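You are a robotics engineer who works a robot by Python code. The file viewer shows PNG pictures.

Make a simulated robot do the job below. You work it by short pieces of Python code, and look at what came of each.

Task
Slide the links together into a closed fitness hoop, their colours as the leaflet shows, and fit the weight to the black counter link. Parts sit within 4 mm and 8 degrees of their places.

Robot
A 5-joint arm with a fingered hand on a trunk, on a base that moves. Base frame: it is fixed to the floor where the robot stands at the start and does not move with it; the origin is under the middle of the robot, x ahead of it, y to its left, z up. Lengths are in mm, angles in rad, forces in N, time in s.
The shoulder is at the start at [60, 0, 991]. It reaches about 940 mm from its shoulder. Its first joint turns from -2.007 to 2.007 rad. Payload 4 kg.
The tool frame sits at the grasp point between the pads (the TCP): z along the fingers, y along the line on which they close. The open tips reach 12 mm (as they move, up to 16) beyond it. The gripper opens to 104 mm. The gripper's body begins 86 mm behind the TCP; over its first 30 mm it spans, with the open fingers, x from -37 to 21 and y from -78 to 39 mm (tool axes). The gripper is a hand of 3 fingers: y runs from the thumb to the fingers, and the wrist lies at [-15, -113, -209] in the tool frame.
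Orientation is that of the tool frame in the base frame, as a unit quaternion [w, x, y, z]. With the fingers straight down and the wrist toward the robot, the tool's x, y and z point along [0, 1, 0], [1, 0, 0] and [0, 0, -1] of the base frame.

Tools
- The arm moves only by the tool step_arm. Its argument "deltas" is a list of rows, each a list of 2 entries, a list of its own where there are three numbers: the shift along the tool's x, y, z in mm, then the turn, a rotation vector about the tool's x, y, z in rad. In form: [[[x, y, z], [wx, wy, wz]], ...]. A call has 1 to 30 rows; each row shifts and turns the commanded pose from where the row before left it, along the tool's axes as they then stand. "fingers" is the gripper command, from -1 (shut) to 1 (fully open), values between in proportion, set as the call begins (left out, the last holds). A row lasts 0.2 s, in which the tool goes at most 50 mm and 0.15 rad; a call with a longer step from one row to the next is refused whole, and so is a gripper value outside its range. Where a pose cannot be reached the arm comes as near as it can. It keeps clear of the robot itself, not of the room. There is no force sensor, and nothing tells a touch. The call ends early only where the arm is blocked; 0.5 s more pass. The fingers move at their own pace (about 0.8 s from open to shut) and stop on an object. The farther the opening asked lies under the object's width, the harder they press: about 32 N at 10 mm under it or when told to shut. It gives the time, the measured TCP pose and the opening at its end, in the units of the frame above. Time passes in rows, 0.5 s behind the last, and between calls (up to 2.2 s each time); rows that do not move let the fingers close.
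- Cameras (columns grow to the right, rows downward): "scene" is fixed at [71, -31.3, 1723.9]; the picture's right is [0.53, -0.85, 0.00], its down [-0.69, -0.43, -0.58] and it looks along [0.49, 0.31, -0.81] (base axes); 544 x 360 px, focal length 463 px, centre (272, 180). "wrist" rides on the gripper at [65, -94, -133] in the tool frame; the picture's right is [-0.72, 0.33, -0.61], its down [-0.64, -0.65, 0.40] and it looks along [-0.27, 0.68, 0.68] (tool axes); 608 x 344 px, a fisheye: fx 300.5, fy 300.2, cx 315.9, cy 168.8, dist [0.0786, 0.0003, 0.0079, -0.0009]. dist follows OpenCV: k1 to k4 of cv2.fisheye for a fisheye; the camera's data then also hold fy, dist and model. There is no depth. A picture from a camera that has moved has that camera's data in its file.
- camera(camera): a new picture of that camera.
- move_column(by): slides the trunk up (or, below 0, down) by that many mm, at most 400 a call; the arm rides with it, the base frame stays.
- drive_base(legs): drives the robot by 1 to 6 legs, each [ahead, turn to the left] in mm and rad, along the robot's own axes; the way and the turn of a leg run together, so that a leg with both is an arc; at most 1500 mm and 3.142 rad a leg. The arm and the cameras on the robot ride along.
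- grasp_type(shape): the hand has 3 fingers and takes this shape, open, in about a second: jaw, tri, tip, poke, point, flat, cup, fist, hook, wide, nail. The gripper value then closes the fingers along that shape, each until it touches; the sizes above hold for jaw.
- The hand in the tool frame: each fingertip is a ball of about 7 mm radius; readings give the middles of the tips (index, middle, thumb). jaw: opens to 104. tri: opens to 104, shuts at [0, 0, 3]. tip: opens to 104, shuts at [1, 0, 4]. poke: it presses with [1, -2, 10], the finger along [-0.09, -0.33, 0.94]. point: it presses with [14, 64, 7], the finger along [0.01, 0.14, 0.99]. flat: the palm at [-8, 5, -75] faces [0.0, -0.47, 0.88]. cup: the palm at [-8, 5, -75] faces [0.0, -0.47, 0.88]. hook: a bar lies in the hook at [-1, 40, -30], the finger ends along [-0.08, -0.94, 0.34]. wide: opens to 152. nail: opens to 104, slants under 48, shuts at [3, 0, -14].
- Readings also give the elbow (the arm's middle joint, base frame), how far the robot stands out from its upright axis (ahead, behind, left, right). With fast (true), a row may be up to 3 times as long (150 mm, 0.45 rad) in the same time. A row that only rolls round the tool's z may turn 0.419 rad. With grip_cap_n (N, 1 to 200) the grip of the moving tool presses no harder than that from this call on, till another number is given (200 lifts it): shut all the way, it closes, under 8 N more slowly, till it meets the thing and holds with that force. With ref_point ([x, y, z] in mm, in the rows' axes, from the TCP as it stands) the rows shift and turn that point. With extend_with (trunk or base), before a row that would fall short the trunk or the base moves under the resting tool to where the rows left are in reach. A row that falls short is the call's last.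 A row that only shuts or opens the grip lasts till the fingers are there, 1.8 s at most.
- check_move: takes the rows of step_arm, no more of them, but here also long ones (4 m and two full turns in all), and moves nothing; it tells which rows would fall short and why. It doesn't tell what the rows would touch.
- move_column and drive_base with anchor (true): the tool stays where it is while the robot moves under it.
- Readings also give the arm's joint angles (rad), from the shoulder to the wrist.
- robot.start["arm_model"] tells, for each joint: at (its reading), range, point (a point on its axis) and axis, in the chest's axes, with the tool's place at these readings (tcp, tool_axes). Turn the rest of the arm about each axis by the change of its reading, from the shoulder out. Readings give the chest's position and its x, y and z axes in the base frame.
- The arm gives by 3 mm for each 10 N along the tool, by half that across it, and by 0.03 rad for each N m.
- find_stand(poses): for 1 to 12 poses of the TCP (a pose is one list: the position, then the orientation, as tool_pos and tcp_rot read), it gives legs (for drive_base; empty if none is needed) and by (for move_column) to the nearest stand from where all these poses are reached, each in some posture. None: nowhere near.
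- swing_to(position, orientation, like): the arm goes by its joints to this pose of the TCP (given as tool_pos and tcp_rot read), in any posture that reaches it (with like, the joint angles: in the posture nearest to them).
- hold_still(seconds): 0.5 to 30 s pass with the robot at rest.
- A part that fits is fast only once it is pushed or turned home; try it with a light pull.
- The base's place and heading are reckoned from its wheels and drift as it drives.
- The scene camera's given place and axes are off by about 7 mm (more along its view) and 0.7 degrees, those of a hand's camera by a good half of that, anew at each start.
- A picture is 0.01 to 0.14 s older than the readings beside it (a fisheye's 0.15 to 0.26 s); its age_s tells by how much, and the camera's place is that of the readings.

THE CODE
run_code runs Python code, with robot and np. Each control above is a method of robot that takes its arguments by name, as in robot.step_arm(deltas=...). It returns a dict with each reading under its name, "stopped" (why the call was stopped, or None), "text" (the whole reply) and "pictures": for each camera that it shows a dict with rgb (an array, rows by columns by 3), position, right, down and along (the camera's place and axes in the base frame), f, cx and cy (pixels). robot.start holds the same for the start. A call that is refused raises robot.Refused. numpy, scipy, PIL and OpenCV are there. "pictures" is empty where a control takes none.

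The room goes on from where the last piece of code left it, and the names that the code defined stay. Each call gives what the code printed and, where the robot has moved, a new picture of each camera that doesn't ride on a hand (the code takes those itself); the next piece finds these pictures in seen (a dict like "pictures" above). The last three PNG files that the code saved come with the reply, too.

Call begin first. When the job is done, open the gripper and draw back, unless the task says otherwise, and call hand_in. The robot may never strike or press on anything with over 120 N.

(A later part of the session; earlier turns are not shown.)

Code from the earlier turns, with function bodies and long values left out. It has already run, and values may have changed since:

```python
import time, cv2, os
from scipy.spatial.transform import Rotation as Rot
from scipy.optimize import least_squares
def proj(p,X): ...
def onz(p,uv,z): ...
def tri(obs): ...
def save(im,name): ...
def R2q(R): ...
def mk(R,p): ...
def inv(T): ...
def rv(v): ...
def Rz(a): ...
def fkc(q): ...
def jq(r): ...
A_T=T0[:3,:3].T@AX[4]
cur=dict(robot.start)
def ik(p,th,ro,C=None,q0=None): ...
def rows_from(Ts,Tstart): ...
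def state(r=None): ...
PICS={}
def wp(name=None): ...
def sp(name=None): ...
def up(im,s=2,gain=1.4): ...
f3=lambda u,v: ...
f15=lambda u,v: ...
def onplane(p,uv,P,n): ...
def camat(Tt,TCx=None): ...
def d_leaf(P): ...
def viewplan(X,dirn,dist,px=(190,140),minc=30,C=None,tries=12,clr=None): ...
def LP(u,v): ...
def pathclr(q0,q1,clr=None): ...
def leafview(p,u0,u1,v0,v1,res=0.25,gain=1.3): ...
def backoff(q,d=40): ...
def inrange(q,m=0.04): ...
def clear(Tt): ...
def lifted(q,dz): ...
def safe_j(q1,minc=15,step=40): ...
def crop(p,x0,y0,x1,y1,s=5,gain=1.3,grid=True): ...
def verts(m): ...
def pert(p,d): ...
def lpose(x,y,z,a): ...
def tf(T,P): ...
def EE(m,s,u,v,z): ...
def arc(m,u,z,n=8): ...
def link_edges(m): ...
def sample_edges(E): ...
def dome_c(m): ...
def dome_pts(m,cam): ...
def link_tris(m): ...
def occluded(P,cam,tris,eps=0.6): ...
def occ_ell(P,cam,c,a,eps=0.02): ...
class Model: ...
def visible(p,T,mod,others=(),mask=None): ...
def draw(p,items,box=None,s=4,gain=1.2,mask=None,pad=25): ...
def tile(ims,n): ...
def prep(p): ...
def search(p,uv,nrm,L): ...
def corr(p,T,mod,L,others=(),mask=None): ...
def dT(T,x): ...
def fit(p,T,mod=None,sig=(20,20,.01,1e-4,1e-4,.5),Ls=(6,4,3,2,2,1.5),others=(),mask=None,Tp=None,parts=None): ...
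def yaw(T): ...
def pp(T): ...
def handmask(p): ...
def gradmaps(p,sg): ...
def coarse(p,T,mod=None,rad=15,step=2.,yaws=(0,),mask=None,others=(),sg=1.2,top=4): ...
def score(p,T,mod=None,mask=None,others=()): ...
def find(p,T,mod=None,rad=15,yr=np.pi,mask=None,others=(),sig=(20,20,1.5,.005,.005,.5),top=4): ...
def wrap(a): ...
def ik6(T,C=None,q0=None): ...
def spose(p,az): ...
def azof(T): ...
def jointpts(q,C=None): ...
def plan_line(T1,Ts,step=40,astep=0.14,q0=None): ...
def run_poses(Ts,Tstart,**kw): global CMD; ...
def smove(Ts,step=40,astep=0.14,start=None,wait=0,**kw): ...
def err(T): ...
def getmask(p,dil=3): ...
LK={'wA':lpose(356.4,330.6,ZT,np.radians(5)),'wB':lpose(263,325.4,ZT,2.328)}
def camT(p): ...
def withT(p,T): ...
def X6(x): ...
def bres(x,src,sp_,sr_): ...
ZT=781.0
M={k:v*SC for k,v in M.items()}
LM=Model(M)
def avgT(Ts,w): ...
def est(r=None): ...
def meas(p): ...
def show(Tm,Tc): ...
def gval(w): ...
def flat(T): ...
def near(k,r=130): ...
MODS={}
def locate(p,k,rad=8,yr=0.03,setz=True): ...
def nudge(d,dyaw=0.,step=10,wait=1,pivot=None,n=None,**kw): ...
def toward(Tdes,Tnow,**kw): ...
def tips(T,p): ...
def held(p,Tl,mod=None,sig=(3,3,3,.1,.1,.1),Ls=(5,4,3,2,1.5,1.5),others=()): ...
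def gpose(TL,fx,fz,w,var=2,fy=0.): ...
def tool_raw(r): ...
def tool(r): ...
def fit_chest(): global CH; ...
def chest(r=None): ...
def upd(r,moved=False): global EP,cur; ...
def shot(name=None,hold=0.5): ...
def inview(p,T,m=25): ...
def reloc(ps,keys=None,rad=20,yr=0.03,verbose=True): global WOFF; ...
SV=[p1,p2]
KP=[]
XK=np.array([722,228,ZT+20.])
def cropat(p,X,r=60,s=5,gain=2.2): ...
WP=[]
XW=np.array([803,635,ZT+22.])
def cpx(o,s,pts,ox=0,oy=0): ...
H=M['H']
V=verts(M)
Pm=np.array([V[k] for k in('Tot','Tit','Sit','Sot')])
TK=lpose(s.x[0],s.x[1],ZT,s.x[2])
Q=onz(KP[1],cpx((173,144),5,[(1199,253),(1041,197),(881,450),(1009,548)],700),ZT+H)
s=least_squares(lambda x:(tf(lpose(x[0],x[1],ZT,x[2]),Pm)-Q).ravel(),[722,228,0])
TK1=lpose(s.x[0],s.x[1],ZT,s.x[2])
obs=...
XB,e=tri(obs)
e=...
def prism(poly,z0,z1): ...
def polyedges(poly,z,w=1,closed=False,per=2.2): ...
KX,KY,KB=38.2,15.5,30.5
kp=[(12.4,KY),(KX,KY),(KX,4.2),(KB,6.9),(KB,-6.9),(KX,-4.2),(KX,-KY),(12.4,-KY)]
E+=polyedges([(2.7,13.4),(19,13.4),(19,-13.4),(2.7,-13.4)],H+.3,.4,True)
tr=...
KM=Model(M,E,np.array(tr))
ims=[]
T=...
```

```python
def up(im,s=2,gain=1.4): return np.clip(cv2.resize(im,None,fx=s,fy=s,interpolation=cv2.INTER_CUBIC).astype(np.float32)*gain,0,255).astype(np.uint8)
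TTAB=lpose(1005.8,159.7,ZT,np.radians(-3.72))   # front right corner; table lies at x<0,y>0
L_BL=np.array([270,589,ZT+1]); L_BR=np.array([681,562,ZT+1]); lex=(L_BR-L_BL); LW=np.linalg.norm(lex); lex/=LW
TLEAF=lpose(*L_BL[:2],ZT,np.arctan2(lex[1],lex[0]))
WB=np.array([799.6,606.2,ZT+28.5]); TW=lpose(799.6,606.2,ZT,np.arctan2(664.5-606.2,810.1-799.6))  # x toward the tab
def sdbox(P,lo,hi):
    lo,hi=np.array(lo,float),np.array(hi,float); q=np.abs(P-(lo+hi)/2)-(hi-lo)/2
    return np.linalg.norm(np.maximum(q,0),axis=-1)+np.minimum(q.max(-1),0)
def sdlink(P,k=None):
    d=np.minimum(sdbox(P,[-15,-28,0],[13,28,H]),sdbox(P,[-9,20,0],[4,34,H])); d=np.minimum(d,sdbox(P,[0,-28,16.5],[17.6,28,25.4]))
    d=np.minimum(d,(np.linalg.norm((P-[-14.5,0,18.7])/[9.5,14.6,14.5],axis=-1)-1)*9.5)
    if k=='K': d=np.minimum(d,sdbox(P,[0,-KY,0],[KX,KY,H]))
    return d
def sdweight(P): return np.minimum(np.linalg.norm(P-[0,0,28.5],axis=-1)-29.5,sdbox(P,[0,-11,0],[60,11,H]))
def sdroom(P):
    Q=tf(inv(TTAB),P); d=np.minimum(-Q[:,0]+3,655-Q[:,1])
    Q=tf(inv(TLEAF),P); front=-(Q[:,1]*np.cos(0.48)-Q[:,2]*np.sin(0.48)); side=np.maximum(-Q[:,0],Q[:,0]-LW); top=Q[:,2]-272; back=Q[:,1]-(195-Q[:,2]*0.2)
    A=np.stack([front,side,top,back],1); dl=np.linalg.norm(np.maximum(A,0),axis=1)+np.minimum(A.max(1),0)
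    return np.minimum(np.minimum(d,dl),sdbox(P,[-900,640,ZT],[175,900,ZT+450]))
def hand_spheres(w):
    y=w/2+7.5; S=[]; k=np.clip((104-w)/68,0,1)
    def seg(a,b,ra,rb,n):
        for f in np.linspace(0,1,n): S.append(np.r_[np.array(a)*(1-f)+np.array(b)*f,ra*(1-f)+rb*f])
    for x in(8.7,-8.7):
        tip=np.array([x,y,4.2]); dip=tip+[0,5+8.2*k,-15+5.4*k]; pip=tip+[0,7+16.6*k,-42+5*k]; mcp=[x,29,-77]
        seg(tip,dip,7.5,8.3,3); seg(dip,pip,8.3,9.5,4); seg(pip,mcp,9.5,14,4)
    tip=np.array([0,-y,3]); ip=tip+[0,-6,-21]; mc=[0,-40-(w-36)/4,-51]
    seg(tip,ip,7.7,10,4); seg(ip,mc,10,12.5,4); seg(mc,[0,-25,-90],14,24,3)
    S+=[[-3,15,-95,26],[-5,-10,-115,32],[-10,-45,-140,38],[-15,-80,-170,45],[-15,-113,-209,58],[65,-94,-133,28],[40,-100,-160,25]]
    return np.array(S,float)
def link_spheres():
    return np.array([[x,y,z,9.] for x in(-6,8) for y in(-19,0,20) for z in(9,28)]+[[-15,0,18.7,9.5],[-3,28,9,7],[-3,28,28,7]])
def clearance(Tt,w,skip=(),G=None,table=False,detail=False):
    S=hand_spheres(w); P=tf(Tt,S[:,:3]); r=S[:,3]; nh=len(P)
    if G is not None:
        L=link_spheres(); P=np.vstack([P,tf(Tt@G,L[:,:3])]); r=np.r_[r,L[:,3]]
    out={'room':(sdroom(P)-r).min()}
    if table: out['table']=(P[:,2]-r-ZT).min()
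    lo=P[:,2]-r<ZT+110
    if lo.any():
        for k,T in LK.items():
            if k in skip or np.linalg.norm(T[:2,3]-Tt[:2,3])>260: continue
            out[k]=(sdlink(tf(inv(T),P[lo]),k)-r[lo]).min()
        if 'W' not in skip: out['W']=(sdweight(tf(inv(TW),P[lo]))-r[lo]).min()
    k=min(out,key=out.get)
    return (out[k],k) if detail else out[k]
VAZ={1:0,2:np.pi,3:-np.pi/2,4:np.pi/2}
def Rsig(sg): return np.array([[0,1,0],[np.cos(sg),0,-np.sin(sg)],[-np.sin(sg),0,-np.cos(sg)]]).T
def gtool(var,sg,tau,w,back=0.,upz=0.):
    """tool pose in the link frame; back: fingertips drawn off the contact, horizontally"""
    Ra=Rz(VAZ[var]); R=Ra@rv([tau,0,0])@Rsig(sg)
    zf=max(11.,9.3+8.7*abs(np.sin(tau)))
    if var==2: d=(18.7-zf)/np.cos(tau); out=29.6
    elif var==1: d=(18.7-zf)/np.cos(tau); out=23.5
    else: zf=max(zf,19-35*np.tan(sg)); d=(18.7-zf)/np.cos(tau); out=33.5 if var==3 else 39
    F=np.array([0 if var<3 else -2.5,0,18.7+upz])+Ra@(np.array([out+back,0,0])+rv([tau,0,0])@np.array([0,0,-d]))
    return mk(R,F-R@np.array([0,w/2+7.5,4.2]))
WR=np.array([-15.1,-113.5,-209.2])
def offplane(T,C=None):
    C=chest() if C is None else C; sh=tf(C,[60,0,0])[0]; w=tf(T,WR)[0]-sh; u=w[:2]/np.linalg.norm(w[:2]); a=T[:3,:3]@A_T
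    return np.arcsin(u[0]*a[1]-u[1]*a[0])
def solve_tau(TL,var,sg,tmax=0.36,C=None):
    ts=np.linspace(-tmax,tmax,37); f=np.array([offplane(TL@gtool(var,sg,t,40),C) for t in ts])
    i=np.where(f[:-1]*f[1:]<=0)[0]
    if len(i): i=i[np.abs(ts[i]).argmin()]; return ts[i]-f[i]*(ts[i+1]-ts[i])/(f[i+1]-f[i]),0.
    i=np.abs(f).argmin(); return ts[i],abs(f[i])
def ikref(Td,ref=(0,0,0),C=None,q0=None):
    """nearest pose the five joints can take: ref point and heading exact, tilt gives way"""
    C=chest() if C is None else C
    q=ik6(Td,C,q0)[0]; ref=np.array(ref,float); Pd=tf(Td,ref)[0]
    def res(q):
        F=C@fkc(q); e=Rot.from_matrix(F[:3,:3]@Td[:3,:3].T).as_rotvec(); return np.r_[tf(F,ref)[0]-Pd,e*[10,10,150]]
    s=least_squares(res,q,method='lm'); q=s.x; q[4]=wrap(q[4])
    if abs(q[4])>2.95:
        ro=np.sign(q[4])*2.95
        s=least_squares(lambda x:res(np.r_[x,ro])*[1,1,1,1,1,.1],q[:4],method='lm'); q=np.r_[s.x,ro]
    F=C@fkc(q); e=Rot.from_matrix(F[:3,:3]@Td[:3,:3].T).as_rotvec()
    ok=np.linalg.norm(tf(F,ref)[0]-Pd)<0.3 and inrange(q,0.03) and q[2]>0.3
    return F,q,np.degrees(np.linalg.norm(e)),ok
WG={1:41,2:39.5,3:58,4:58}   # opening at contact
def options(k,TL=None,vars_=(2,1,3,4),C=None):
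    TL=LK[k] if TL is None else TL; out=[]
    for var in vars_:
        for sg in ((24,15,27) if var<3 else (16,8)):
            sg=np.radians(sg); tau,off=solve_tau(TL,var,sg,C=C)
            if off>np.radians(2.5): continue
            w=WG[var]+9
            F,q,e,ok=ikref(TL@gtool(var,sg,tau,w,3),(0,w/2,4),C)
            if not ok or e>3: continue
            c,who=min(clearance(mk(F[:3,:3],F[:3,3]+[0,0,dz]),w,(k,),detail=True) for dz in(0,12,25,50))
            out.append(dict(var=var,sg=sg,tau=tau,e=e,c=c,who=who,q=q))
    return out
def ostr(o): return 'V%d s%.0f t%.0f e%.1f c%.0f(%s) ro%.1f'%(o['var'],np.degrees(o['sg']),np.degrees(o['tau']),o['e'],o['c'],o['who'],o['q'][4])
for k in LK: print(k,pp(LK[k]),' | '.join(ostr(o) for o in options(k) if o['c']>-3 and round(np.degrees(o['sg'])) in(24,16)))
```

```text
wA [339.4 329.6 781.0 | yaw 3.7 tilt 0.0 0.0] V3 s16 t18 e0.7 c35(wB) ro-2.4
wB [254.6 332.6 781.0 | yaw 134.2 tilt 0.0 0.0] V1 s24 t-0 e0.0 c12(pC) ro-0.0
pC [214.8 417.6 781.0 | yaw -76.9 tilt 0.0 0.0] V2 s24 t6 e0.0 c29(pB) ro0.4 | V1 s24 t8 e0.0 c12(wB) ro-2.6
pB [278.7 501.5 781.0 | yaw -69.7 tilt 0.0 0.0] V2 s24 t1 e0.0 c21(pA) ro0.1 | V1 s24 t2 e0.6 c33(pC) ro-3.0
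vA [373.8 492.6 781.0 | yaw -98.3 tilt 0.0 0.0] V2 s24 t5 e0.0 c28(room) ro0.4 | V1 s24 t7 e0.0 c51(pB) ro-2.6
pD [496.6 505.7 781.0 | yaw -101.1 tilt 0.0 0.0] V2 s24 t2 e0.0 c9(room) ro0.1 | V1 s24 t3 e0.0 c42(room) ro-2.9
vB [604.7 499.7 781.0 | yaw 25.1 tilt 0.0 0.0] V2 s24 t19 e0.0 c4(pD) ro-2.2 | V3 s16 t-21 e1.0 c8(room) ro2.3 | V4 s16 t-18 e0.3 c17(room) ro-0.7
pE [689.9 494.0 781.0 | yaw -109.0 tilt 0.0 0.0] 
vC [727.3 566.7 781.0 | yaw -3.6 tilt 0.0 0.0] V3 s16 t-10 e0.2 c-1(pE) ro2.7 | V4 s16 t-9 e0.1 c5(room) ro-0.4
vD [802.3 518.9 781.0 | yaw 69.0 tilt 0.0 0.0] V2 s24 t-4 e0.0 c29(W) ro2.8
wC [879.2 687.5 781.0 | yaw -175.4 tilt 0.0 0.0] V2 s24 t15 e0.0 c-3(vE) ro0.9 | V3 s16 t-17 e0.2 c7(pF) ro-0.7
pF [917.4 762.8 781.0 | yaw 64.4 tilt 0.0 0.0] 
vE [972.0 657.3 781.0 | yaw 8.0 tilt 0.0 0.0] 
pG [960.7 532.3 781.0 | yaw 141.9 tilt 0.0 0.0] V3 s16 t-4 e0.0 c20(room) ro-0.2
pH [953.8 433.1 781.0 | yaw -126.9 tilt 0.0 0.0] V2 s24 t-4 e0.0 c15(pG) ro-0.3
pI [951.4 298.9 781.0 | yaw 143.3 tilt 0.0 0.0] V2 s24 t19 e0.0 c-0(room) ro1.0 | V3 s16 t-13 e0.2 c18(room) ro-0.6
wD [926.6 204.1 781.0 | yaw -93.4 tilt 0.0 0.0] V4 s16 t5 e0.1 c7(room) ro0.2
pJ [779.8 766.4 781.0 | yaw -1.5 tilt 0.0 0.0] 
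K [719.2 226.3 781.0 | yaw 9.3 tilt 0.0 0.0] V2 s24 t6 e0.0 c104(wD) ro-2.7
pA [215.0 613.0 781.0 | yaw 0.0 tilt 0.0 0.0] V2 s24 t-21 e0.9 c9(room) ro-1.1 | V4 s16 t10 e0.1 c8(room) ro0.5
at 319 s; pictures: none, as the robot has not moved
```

```python
HELD=None   # (key, pose in tool frame)
def zup(T,dz): return mk(T[:3,:3],T[:3,3]+[0,0,dz])
def feas_now(Tnow=None,ref=(0,0,0)):
    return ikref(est() if Tnow is None else Tnow,ref,q0=jq(cur))[0]
def gmove(Td,ref=(0,0,0),Tnow=None,step=20,astep=0.12,wait=1,**kw):
    Tds=[Td] if isinstance(Td,np.ndarray) else Td; Fs=[]
    for T in Tds:
        F,q,e,ok=ikref(T,ref)
        if not ok: raise Exception('gmove unreachable %s e=%.1f'%(q,e))
        Fs.append(F)
    return smove(Fs,step=step,astep=astep,start=feas_now(Tnow,ref),wait=wait,**kw)
def lowest(T,w,G=None):
    S=hand_spheres(w); z=(tf(T,S[:,:3])[:,2]-S[:,3]).min()
    if G is not None: z=min(z,(tf(T@G,link_spheres()[:,:3])[:,2]-9).min())
    return z-ZT
def transit(Td,ref=(0,0,0),w=None,zs=72,skip=(),minc=8,Tnow=None,dry=False):
    """up, across, down to Td; checks clearance first"""
    G=HELD[1] if HELD else None; skip=tuple(skip)+((HELD[0],) if HELD else ())
    wn=cur['grip_width']; w_=wn if w is None else w
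    S=feas_now(Tnow); F,q,e,ok=ikref(Td,ref)
    if not ok: raise Exception('transit unreachable %s e=%.1f'%(q,e))
    bad=None
    for extra,via in ((0,None),(25,None),(10,0.0),(10,0.3),(60,None),(40,0.5)):
        try:
            A=zup(S,max(zs+extra-lowest(S,wn,G),0)); B=zup(F,max(zs+extra-lowest(F,w_,G),0)); way=[A,B]
            if via is not None:
                c=np.array([720,360.]); mid=0.5*(A[:3,3]+B[:3,3]); mid[:2]+= (c-mid[:2])*max(via,0.15)
                qa,qb=ik6(A,q0=jq(cur))[0],ik6(B)[0]; qm,_=ik(mid,np.pi-0.5*(qa+qb)[1:4].sum(),0.5*(qa[4]+qb[4])); way=[A,chest()@fkc(qm),B]
            P1=plan_line(A,S,14,.12,jq(cur))[0] if np.linalg.norm(A[:3,3]-S[:3,3])>1 else []
            P2=[]
            for a,b in zip(way[:-1],way[1:]): P2+=plan_line(b,a,36,.135)[0]
            P3=plan_line(F,B,18,.12)[0] if np.linalg.norm(B[:3,3]-F[:3,3])>1 else []
        except Exception as ex: bad=str(ex); continue
        cs=[clearance(T,max(w_,wn),skip,G,detail=True) for T in P2]; c=min(cs); ce=min(clearance(A,wn,skip,G),clearance(B,w_,skip,G))
        c3=min([clearance(T,w_,skip,G,detail=True) for T in P3]+[(99,'')]); c1=min([clearance(T,wn,skip,G,detail=True) for T in P1[2:]]+[(99,'')])
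        if c3[0]<1 or c1[0]<min(0,clearance(S,wn,skip,G)-1): raise Exception('no room %s %s'%(c1,c3))
        if c[0]>=min(20,ce-1) and c[0]>=minc and min(lowest(T,w_,G) for T in P2)>zs-15: break
        bad=c
    else: raise Exception('no transit %s'%(bad,))
    if dry: return c
    allp=P1+P2+P3
    for i in range(0,1):
        t=robot.check_move(deltas=rows_from(allp[:30],S))['text']
        if 'every row' not in t: raise Exception(t)
    if w is not None and P1:
        run_poses(P1,S); S=P1[-1]; allp=P2+P3
    run_poses(allp+[allp[-1]],S,**({} if w is None else dict(fingers=gval(w))))
    return F
def finger_ref(w): return (0,w/2+7.5,4.2)
BOX=(215,135,385,305)
def pick(k,o,cap=14,lift=6,verbose=True):
    global HELD
    var,sg,tau=o['var'],o['sg'],o['tau']; wg=WG[var]+(25 if k=='K' and var<3 else 0); w=wg+9; mod=MODS.get(k,LM); ims=[]
    g=lambda TL,w,b,u: TL@gtool(var,sg,tau,w,b,u)
    transit(g(LK[k],w,4.5,45),finger_ref(w),w=w,skip=(k,))
    p=shot(); T,inf=locate(p,k,rad=10,yr=0.15)
    if inf['sc']<0.5: save(draw(p,[(T,mod)],(150,100,400,330),3,1.5),'fail.png'); raise Exception('link not seen')
    LK[k]=flat(T)
    gmove(g(LK[k],w,4.5,9),finger_ref(w),p['Tt'],step=12); p=shot(); T,inf=locate(p,k,rad=4); TL=lpose(*T[:3,3],yaw(T))
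    gmove(g(TL,w,4.0,-1.0),finger_ref(w),p['Tt'],step=5); p=shot(); T,inf=locate(p,k,rad=3); TL=lpose(*T[:3,3],yaw(T))
    if verbose: print(' pre',tips(T,p),cur['grip_width'])
    ims.append(draw(p,[(T,mod)],BOX,3,1.5))
    gmove(g(TL,wg+3,1.3,-0.5),finger_ref(wg+3),p['Tt'],wait=1,fingers=gval(wg+3),grip_cap_n=cap)
    upd(robot.step_arm(deltas=[[[0,0,0],[0,0,0]]]*4,fingers=gval(wg-14),grip_cap_n=cap))
    p=shot(); T2,inf=held(p,T,mod)
    if verbose: print(' shut',pp(T2),inf['inl'],tips(T2,p),cur['grip_width'])
    ims.append(draw(p,[(T2,mod)],BOX,3,1.5)); G=inv(p['Tt'])@T2
    gmove(zup(p['Tt'],lift),(0,0,0),p['Tt'],step=4); p=shot(); T3,inf=held(p,p['Tt']@G,mod)
    print(' held',pp(T3),inf['inl'],tips(T3,p),cur['grip_width']); ims.append(draw(p,[(T3,mod)],BOX,3,1.5))
    save(tile(ims,3),'pick.png')
    HELD=(k,inv(p['Tt'])@T3); LK[k]=flat(T3)
    if inf['inl']<0.45 or T3[2,3]<ZT+lift-4: raise Exception('pick doubtful')
    return p
WG[2]=40
o=options('vD',vars_=(2,))[0]; print(ostr(o)); t0=time.time(); p=pick('vD',o); print(time.time()-t0)
```

```text
V2 s24 t-4 e0.0 c29(W) ro2.8
vD [802.9 518.5 780.6 | yaw 68.8 tilt 0.0 0.0] sc 0.7 inl 0.69 n 199
vD [802.1 518.2 780.4 | yaw 68.6 tilt -0.0 0.0] sc 0.64 inl 0.75 n 157
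vD [802.5 518.9 780.5 | yaw 68.5 tilt -0.0 0.0] sc 0.6 inl 0.77 n 141
 pre [[-34.0, -8.4, 8.7], [-34.5, 7.9, 9.3], [23.7, -1.4, 36.5]] 50.1
 shut [802.5 518.4 782.1 | yaw 68.6 tilt 1.4 1.3] 0.48 [[-26.5, -8.8, 10.5], [-25.6, 10.0, 12.3], [15.8, -1.0, 35.1]] 34.9
 held [803.1 519.0 789.9 | yaw 69.4 tilt 1.3 1.0] 0.56 [[-26.2, -7.3, 9.1], [-25.5, 11.1, 9.9], [15.9, -0.5, 32.4]] 34.9
37.017311811447144
at 329 s; pictures: scene, pick.png
```

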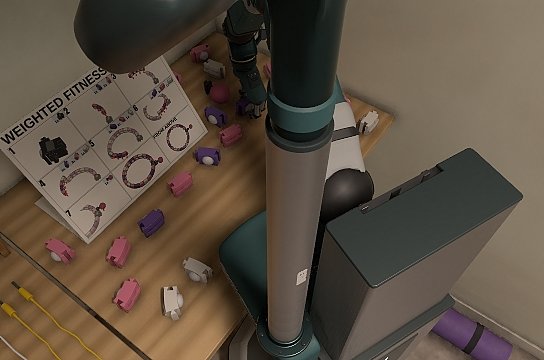

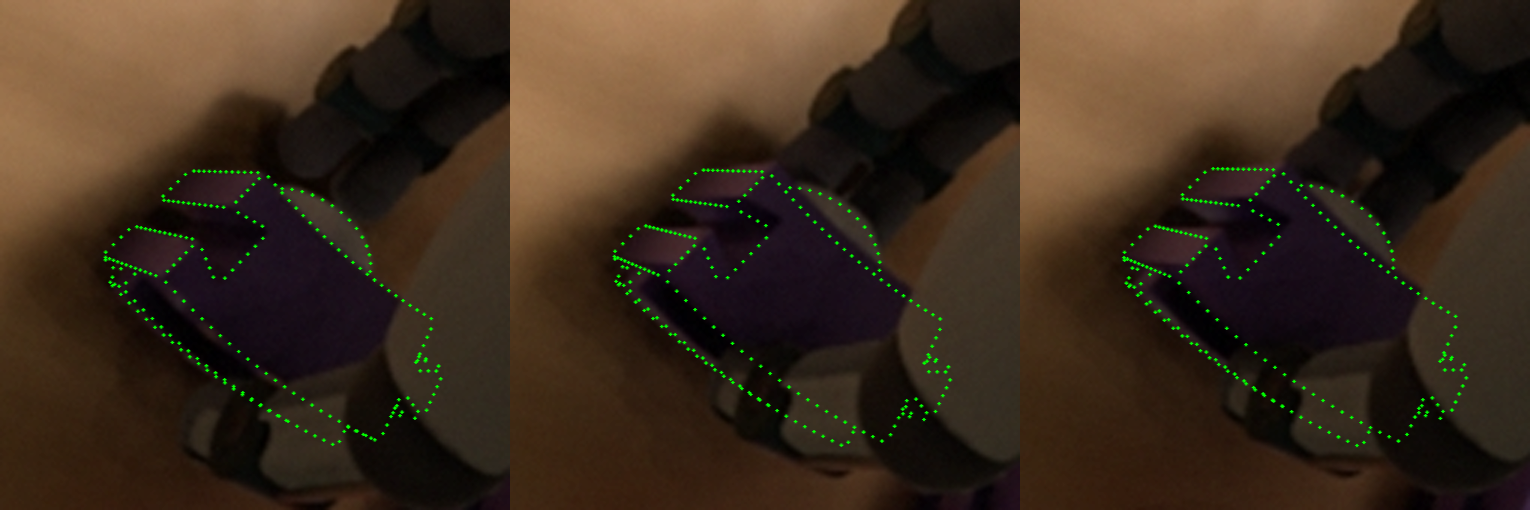

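```python
def prep(p):
    if 'F' not in p:
        f=p['rgb'].astype(np.float32); f=cv2.GaussianBlur(f,(0,0),0.7)
        f=(f+6)**0.25*75
        Y=f.mean(2); p['F']=np.dstack([Y,(f[...,0]-f[...,1])*1.3,(f[...,1]-f[...,2])*1.2]).astype(np.float32)
    return p['F']
def fresh(p): return {k:v for k,v in p.items() if k!='F' and not k.startswith('G')}
def up(im,s=2,gain=1.4):
    f=cv2.resize(im,None,fx=s,fy=s,interpolation=cv2.INTER_CUBIC).astype(np.float32)/255
    return (np.clip(f*gain,0,1)**0.7*255).astype(np.uint8)
def coarse6(p,T,mod,rng_t=4,rots=None,top=5,others=()):
    """search image shifts for a set of tilts about the link's middle"""
    G=gradmaps(p,0.8); h,w=G.shape[1:]; P,D,W=visible(p,T,mod,others,p['mask']); ok=W>0; P,D,W=P[ok],D[ok],W[ok]
    g=np.arange(-rng_t,rng_t+.01,1.0); dx,dy=[a.ravel() for a in np.meshgrid(g,g)]; c=np.array([0,0,19.]); out=[]
    v=tf(T,c)[0]-p['position']; v/=np.linalg.norm(v); e1=np.cross(v,[0,1,.3]); e1/=np.linalg.norm(e1); e2=np.cross(v,e1)
    for r in rots:
        R=rv(np.radians(r)); Ta=T@mk(R,c-R@c); Pw=tf(Ta,P); uv=proj(p,Pw); t=proj(p,tf(Ta,P+.2*D))-uv
        b=np.round((np.arctan2(t[:,1],t[:,0])+np.pi/2)/(np.pi/12)).astype(int)%12
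        U=uv[None]+dx[:,None,None]*(proj(p,Pw+e1)-uv)[None]+dy[:,None,None]*(proj(p,Pw+e2)-uv)[None]
        s=(G[b[None],np.clip(U[...,1].round().astype(int),0,h-1),np.clip(U[...,0].round().astype(int),0,w-1)]*W).sum(1)/W.sum()
        j=s.argmax(); out.append((s[j],mk(Ta[:3,:3],Ta[:3,3]+dx[j]*e1+dy[j]*e2)))
    out.sort(key=lambda x:-x[0]); return out[:top]
def grid3(a,b,c): return [(x,y,z) for x in a for y in b for z in c]
def held(p,Tl,mod=None,wide=True,others=(),sig=(2,2,1.5,.1,.1,.1)):
    mod=LM if mod is None else mod
    rots=grid3(range(-6,7,3),range(-15,10,3),range(-6,7,3)) if wide else grid3((-2,0,2),(-2,0,2),(-2,0,2))
    best=None
    for s_,Tc in coarse6(p,Tl,mod,6 if wide else 3,rots,4 if wide else 2,others):
        Tf,inf=fit(p,Tc,mod,sig=sig,Ls=(2.5,2,1.5,1.5),mask=p['mask'],others=others); inf['sc']=round(float(score(p,Tf,mod,p['mask'],others)),2)
        if best is None or inf['sc']>best[1]['sc']: best=(Tf,inf)
    return best
p=fresh(p); t0=time.time(); T3,inf=held(p,p['Tt']@HELD[1]); print(pp(T3),inf,tips(T3,p),time.time()-t0)
save(tile([draw(p,[(T3,LM)],BOX,5,2),crop(p,*BOX,5,2,False)],2),'a.png')
```

```text
[800.6 518.4 790.2 | yaw 69.8 tilt 3.5 -1.0] {'n': 105, 'inl': 0.69, 'rms': 0.34, 'sd': array([0.514, 0.331, 1.244, 0.009, 0.014, 0.011]), 'sc': 0.64} [[-24.5, -8.9, 10.1], [-23.6, 9.5, 10.2], [18.4, -1.5, 31.7]] 1.0565838813781738
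at 329 s; pictures: a.png
```

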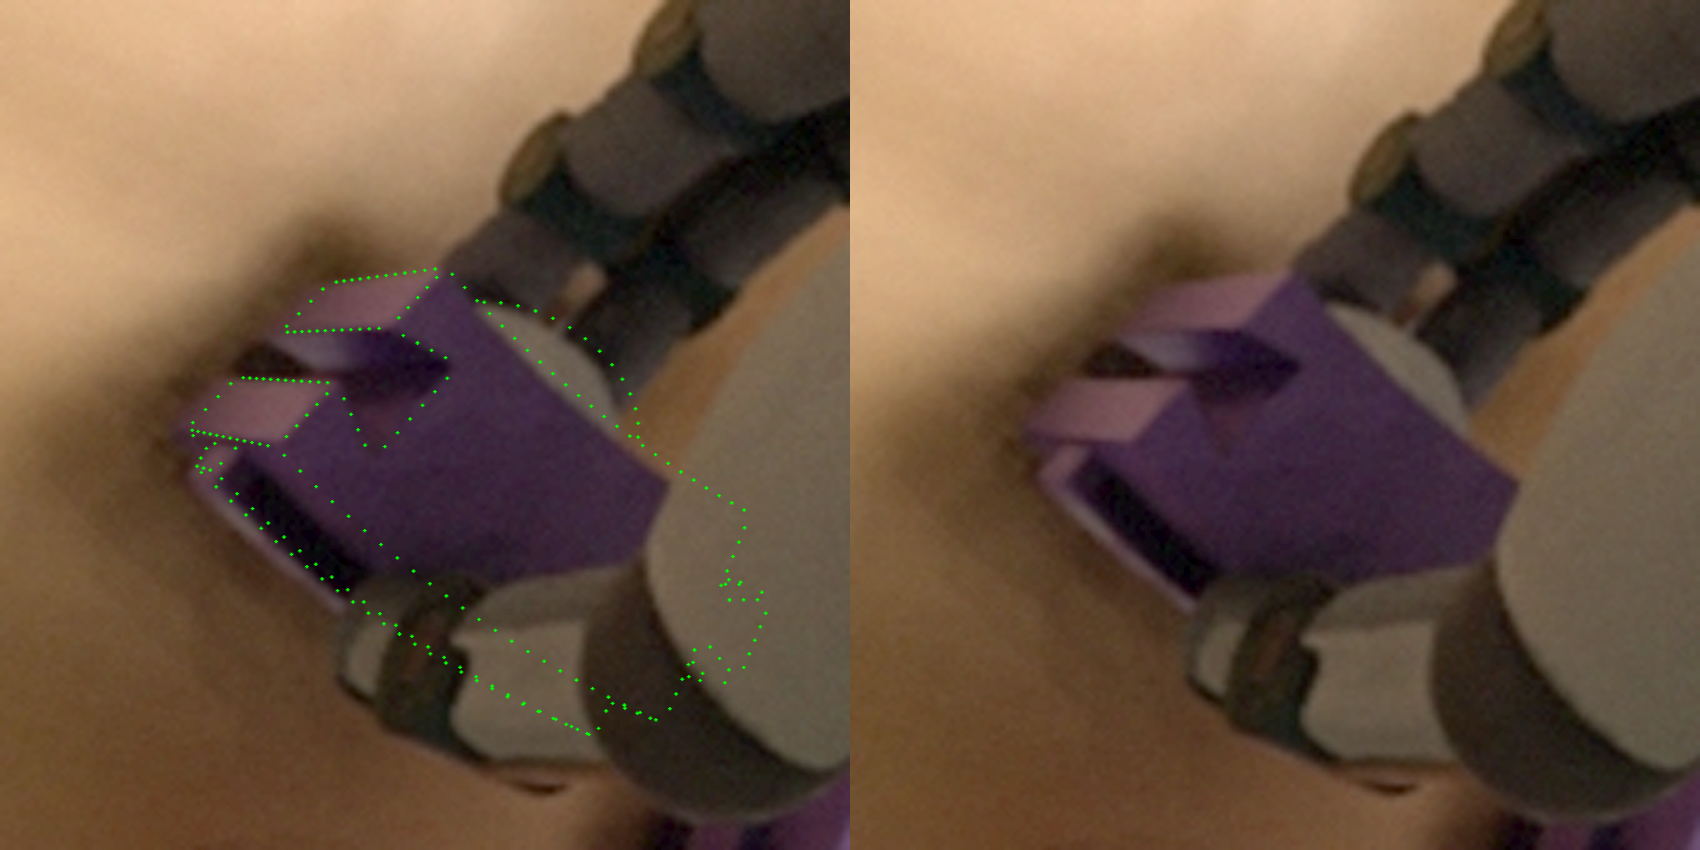

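```python
mk2=dict(Sob=(175,430),mob=(225,382),mib=(268,332),Sit=(448,275),mit=(397,327),mot=(342,385),Sot=(288,440),kit=(448,367),kot=(375,452))
V=verts(M); uv=cpx(BOX[:2],5,list(mk2.values())); Pm=np.array([V[k] for k in mk2])
s=least_squares(lambda x:np.r_[(proj(p,tf(dT(T3,x),Pm))-uv).ravel(),x[2]/2],np.zeros(6)); T4=dT(T3,s.x); print(pp(T4),s.fun.round(1),tips(T4,p))
T5,inf=fit(p,T4,sig=(2,2,1.5,.1,.1,.1),Ls=(2,1.5,1.5),mask=p['mask']); print(pp(T5),inf,score(p,T5,LM,p['mask']),tips(T5,p))
save(tile([draw(p,[(T4,LM)],BOX,5,2),draw(p,[(T5,LM)],BOX,5,2)],2),'a.png'); print(cur['fingertips'])
```

```text
[801.7 519.9 787.3 | yaw 68.1 tilt 1.2 -3.7] [-0.2 -0.  -0.1 -0.5 -0.   0.9  0.1 -1.  -0.8  0.1  0.  -0.9 -1.1  0.5  2.3 -0.2 -0.1  1.2 -1.4] [[-25.3, -9.5, 13.9], [-24.9, 8.9, 14.7], [18.4, -1.8, 33.7]]
[802.6 519.6 787.1 | yaw 68.9 tilt 0.4 -3.6] {'n': 108, 'inl': 0.69, 'rms': 0.3, 'sd': array([0.52 , 0.375, 1.158, 0.009, 0.011, 0.011])} 0.6248653712721669 [[-25.5, -8.4, 13.9], [-24.8, 10.0, 14.9], [18.3, -1.6, 33.8]]
[[8.7, 23.0, 3.8], [-9.7, 22.5, 4.0], [0.4, -24.8, 0.8]]
at 329 s; pictures: a.png
```

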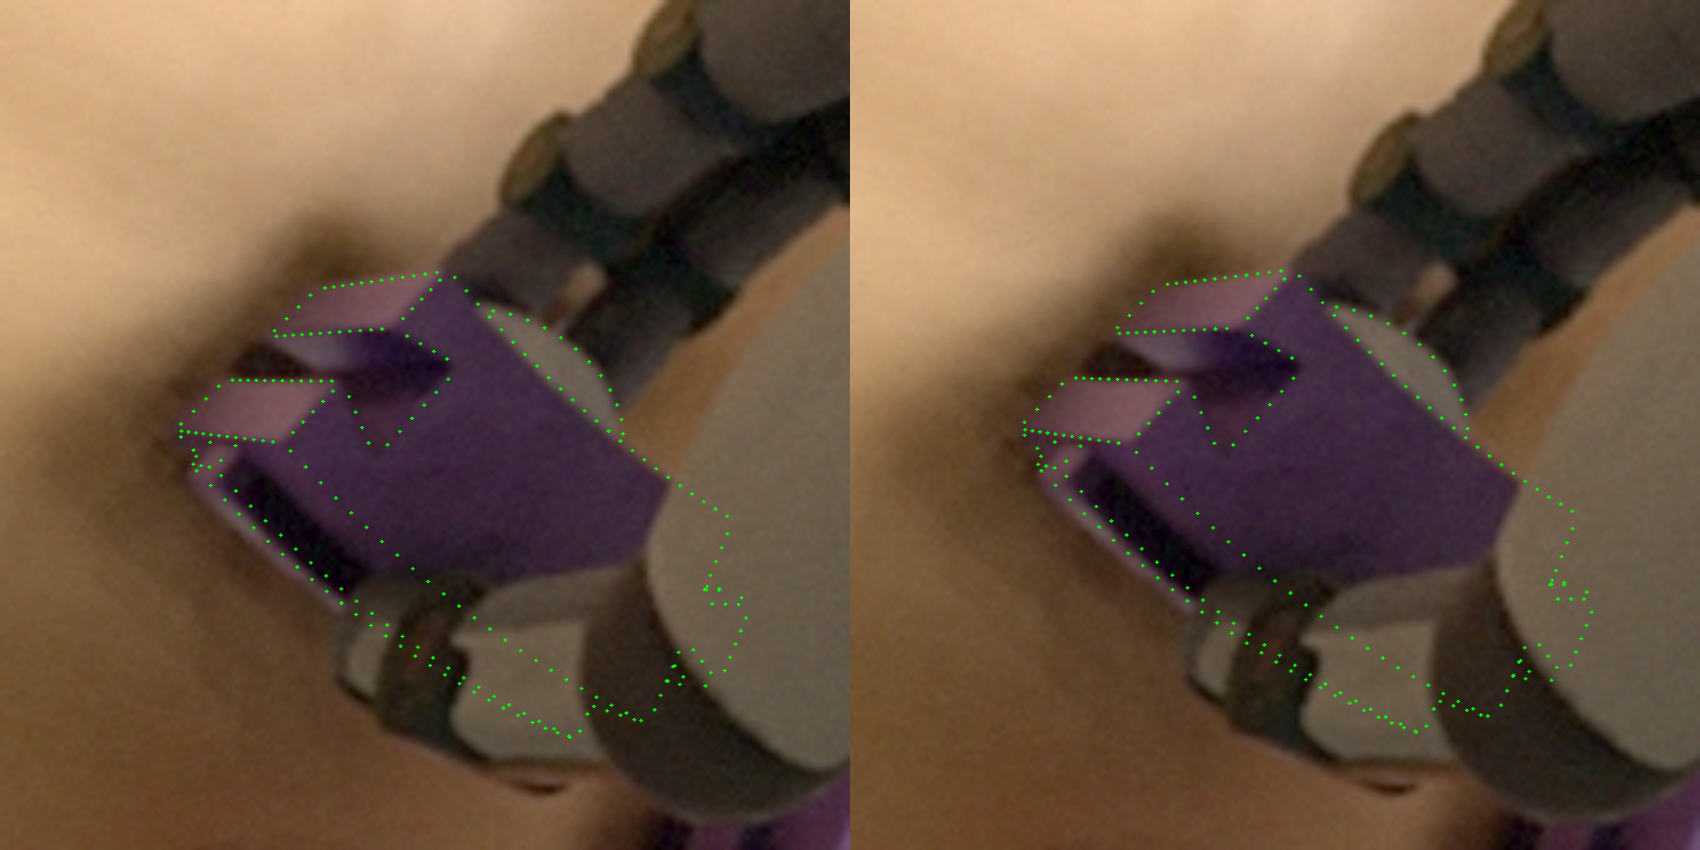

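```python
HELD=('vD',inv(p['Tt'])@T5)
def LREF(G,P=(0,0,18)): return tf(G,P)[0]
ims=[];HP=[]
for xy,a in [((760,420),66),((650,380),72)]:
    TL=lpose(*xy,ZT+75,np.radians(a)); transit(TL@inv(HELD[1]),LREF(HELD[1])); p=shot(); HP.append(p)
    T6,inf=held(p,p['Tt']@HELD[1],wide=False); print(pp(T6),inf,tips(T6,p),cur['grip_width'], pp(inv(HELD[1])@inv(p['Tt'])@T6))
    ims+=[draw(p,[(T6,LM)],BOX,4,1.5),crop(p,*BOX,4,1.5,False)]
save(tile(ims,2),'a.png')
```

```text
[757.2 422.3 858.1 | yaw 65.4 tilt 1.8 -2.0] {'n': 107, 'inl': 0.77, 'rms': 0.33, 'sd': array([0.491, 0.338, 1.094, 0.009, 0.01 , 0.01 ]), 'sc': 0.69} [[-26.2, -8.8, 14.1], [-25.6, 9.6, 15.0], [18.1, -1.4, 32.9]] 34.8 [1.1 0.2 0.5 | yaw -0.5 tilt 0.4 -1.5]
[649.8 379.6 854.3 | yaw 71.5 tilt -0.5 -1.7] {'n': 107, 'inl': 0.79, 'rms': 0.35, 'sd': array([0.483, 0.38 , 1.09 , 0.008, 0.01 , 0.01 ]), 'sc': 0.72} [[-26.0, -8.3, 14.5], [-25.4, 10.0, 15.8], [18.3, -1.5, 33.2]] 34.6 [1.0 -0.4 0.0 | yaw -0.3 tilt -0.6 -1.8]
at 333 s; pictures: scene, a.png
```

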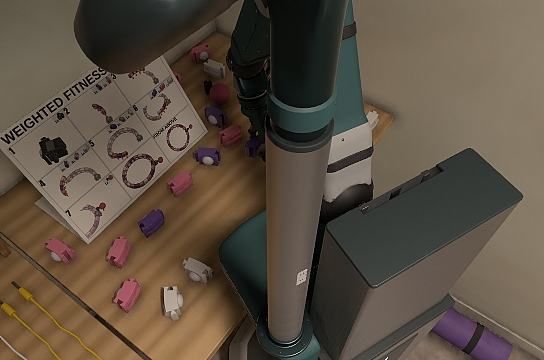

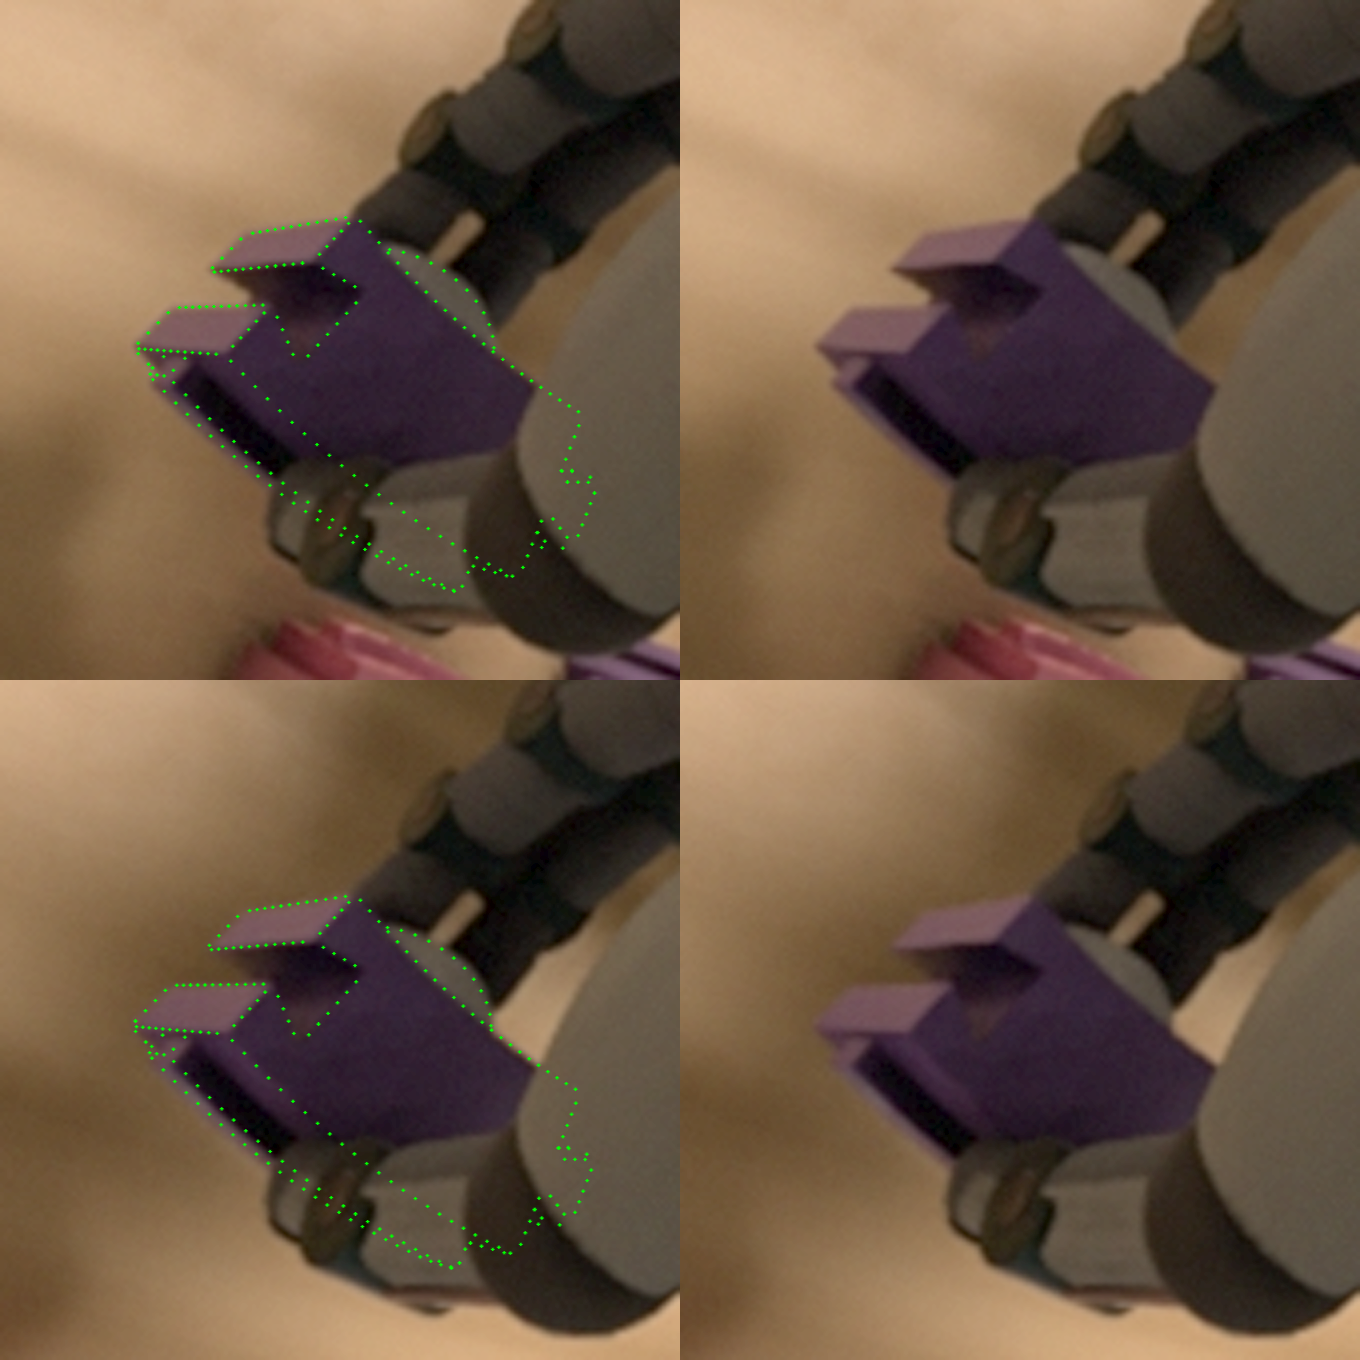

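```python
CORN=np.array([[-15,-24,0],[-15,24,0],[11,-28,0],[11,28,0],[13,0,0],[-9,32,0],[3,34,0]],float)
def place(TL,clear_up=45,verbose=True):
    global HELD
    k,G=HELD; ref=LREF(G); w=cur['grip_width']
    F,q,e,ok=ikref(TL@inv(G),ref); assert ok,q
    low=min(tf(F@G,CORN)[:,2].min()-ZT,lowest(F,w)-0.3); Td=zup(TL,-low)@inv(G)
    transit(zup(Td,7),ref); p=shot(hold=0)
    gmove(zup(Td,-0.3),ref,p['Tt'],step=4,wait=1)
    T1=est(); y=T1[:3,1]; w1=w+8
    gmove(zup(mk(T1[:3,:3],T1[:3,3]-y*1.0),0.5),ref,T1,wait=2,fingers=gval(w1))
    T1=est(); gmove(zup(mk(T1[:3,:3],T1[:3,3]-y*1.5),1.5),ref,T1,wait=1,fingers=gval(w1+9))
    HELD=None; LK[k]=flat(TL)
    T1=est(); gmove(zup(T1,clear_up),ref,T1,step=12); p=shot(); T,inf=locate(p,k,rad=12,yr=0.2)
    if verbose: print(' placed, tilt at set-down %.1f, off'%e,(T[:2,3]-TL[:2,3]).round(1),'%.1f'%np.degrees(wrap(yaw(T)-yaw(TL))))
    if inf['sc']<0.5: save(draw(p,[(T,MODS.get(k,LM))],(150,100,400,330),3,1.5),'fail.png'); raise Exception('placed link not seen')
    LK[k]=flat(T); return p
def pick(k,o,cap=8,lift=30,verbose=True,wide=True):
    global HELD
    var,sg,tau=o['var'],o['sg'],o['tau']; wg=o.get('wg',WG[var]+(25 if k=='K' and var<3 else 0)); w=wg+9; mod=MODS.get(k,LM); ims=[]
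    g=lambda TL,w,b,u: TL@gtool(var,sg,tau,w,b,u)
    transit(g(LK[k],w,4.5,42),finger_ref(w),w=w,skip=(k,),zs=72 if np.linalg.norm(est()[:2,3]-LK[k][:2,3])>30 else 40)
    p=shot(); T,inf=locate(p,k,rad=10,yr=0.15)
    if inf['sc']<0.5: save(draw(p,[(T,mod)],(150,100,400,330),3,1.5),'fail.png'); raise Exception('link not seen')
    LK[k]=flat(T)
    gmove(g(LK[k],w,4.5,7),finger_ref(w),p['Tt'],step=12); p=shot(); T,inf=locate(p,k,rad=4); TL=lpose(*T[:3,3],yaw(T))
    gmove(g(TL,w,4.0,-1.0),finger_ref(w),p['Tt'],step=5); p=shot(); T,inf=locate(p,k,rad=3); TL=lpose(*T[:3,3],yaw(T))
    if verbose: print(' pre',tips(T,p),cur['grip_width'])
    ims.append(draw(p,[(T,mod)],BOX,3,1.5))
    gmove(g(TL,wg+3,1.3,-0.7),finger_ref(wg+3),p['Tt'],wait=1,fingers=gval(wg+3),grip_cap_n=cap)
    upd(robot.step_arm(deltas=[[[0,0,0],[0,0,0]]]*6,fingers=gval(wg-16),grip_cap_n=cap))
    T1=est(); G=inv(T1)@TL
    gmove([zup(T1,6),zup(T1,lift)],(0,0,0),T1,step=8); p=shot(); T3,inf=held(p,p['Tt']@G,mod)
    print(' held',pp(T3),inf['sc'],tips(T3,p),cur['grip_width'],cur['fingertips']); ims.append(draw(p,[(T3,mod)],BOX,3,1.5))
    save(tile(ims,2),'pick.png')
    HELD=(k,inv(p['Tt'])@T3); LK[k]=flat(T3)
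    if inf['sc']<0.5 or T3[2,3]<ZT+lift-6: raise Exception('pick doubtful')
    return p
def opt(k,var,sg,tmax=0.36):
    sg=np.radians(sg); tau,off=solve_tau(LK[k],var,sg,tmax); return dict(var=var,sg=sg,tau=tau,off=np.degrees(off))
HELD=('vD',inv(p['Tt'])@T6); ims=[]
for sg,cap in [(24,6),(29,6)]:
    place(lpose(700,380,ZT,np.radians(75))); o=opt('vD',2,sg); o['wg']=(50.1/np.cos(np.radians(sg+1)))-15; print(o)
    p=pick('vD',o,cap=cap); ims.append(draw(p,[(p['Tt']@HELD[1],LM)],BOX,4,1.5))
save(tile(ims,2),'a.png')
```

```text
vD [700.9 381.5 779.7 | yaw 72.9 tilt -0.0 -0.0] sc 0.74 inl 0.7 n 211
 placed, tilt at set-down 4.0, off [0.9 1.5] -2.1
{'var': 2, 'sg': np.float64(0.4188790204786391), 'tau': np.float64(-0.09071796286693641), 'off': np.float64(0.0), 'wg': np.float64(40.27923374002084)}
vD [700.9 381.2 779.4 | yaw 73.6 tilt 0.0 0.0] sc 0.74 inl 0.73 n 198
vD [700.5 380.7 780.2 | yaw 73.4 tilt -0.0 0.1] sc 0.75 inl 0.8 n 153
vD [700.9 380.7 780.3 | yaw 72.9 tilt -0.0 0.1] sc 0.74 inl 0.74 n 139
 pre [[-33.6, -8.7, 8.5], [-33.0, 10.0, 10.1], [24.3, -1.1, 35.9]] 49.4
 held [700.7 380.7 810.6 | yaw 73.5 tilt 0.3 -1.4] 0.69 [[-25.3, -7.7, 12.0], [-25.4, 9.7, 14.7], [19.3, -1.6, 33.2]] 34.1 [[8.5, 23.8, 4.9], [-9.1, 23.6, 3.7], [0.0, -25.2, 2.9]]
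vD [701.7 381.5 781.6 | yaw 71.9 tilt -0.0 -0.0] sc 0.72 inl 0.62 n 202
 placed, tilt at set-down 1.3, off [1.7 1.5] -3.1
{'var': 2, 'sg': np.float64(0.5061454830783556), 'tau': np.float64(-0.05238603539653952), 'off': np.float64(0.0), 'wg': np.float64(42.8504969728005)}
vD [701.8 380.9 781.1 | yaw 74.0 tilt -0.0 0.0] sc 0.77 inl 0.73 n 202
vD [701.6 380.7 782.3 | yaw 73.1 tilt -0.0 0.1] sc 0.77 inl 0.67 n 156
vD [701.4 380.5 782.1 | yaw 73.3 tilt -0.0 0.0] sc 0.77 inl 0.61 n 148
 pre [[-33.5, -9.0, 9.2], [-33.5, 8.8, 11.0], [24.9, -0.5, 43.7]] 50.1
 held [701.7 380.8 809.4 | yaw 71.9 tilt -1.5 -0.9] 0.77 [[-26.2, -10.2, 15.8], [-28.5, 7.8, 17.2], [18.1, -2.2, 42.1]] 38.4 [[9.3, 24.9, 3.9], [-8.7, 26.7, 3.1], [0.1, -26.3, 2.3]]
at 362 s; pictures: scene, pick.png, a.png
```

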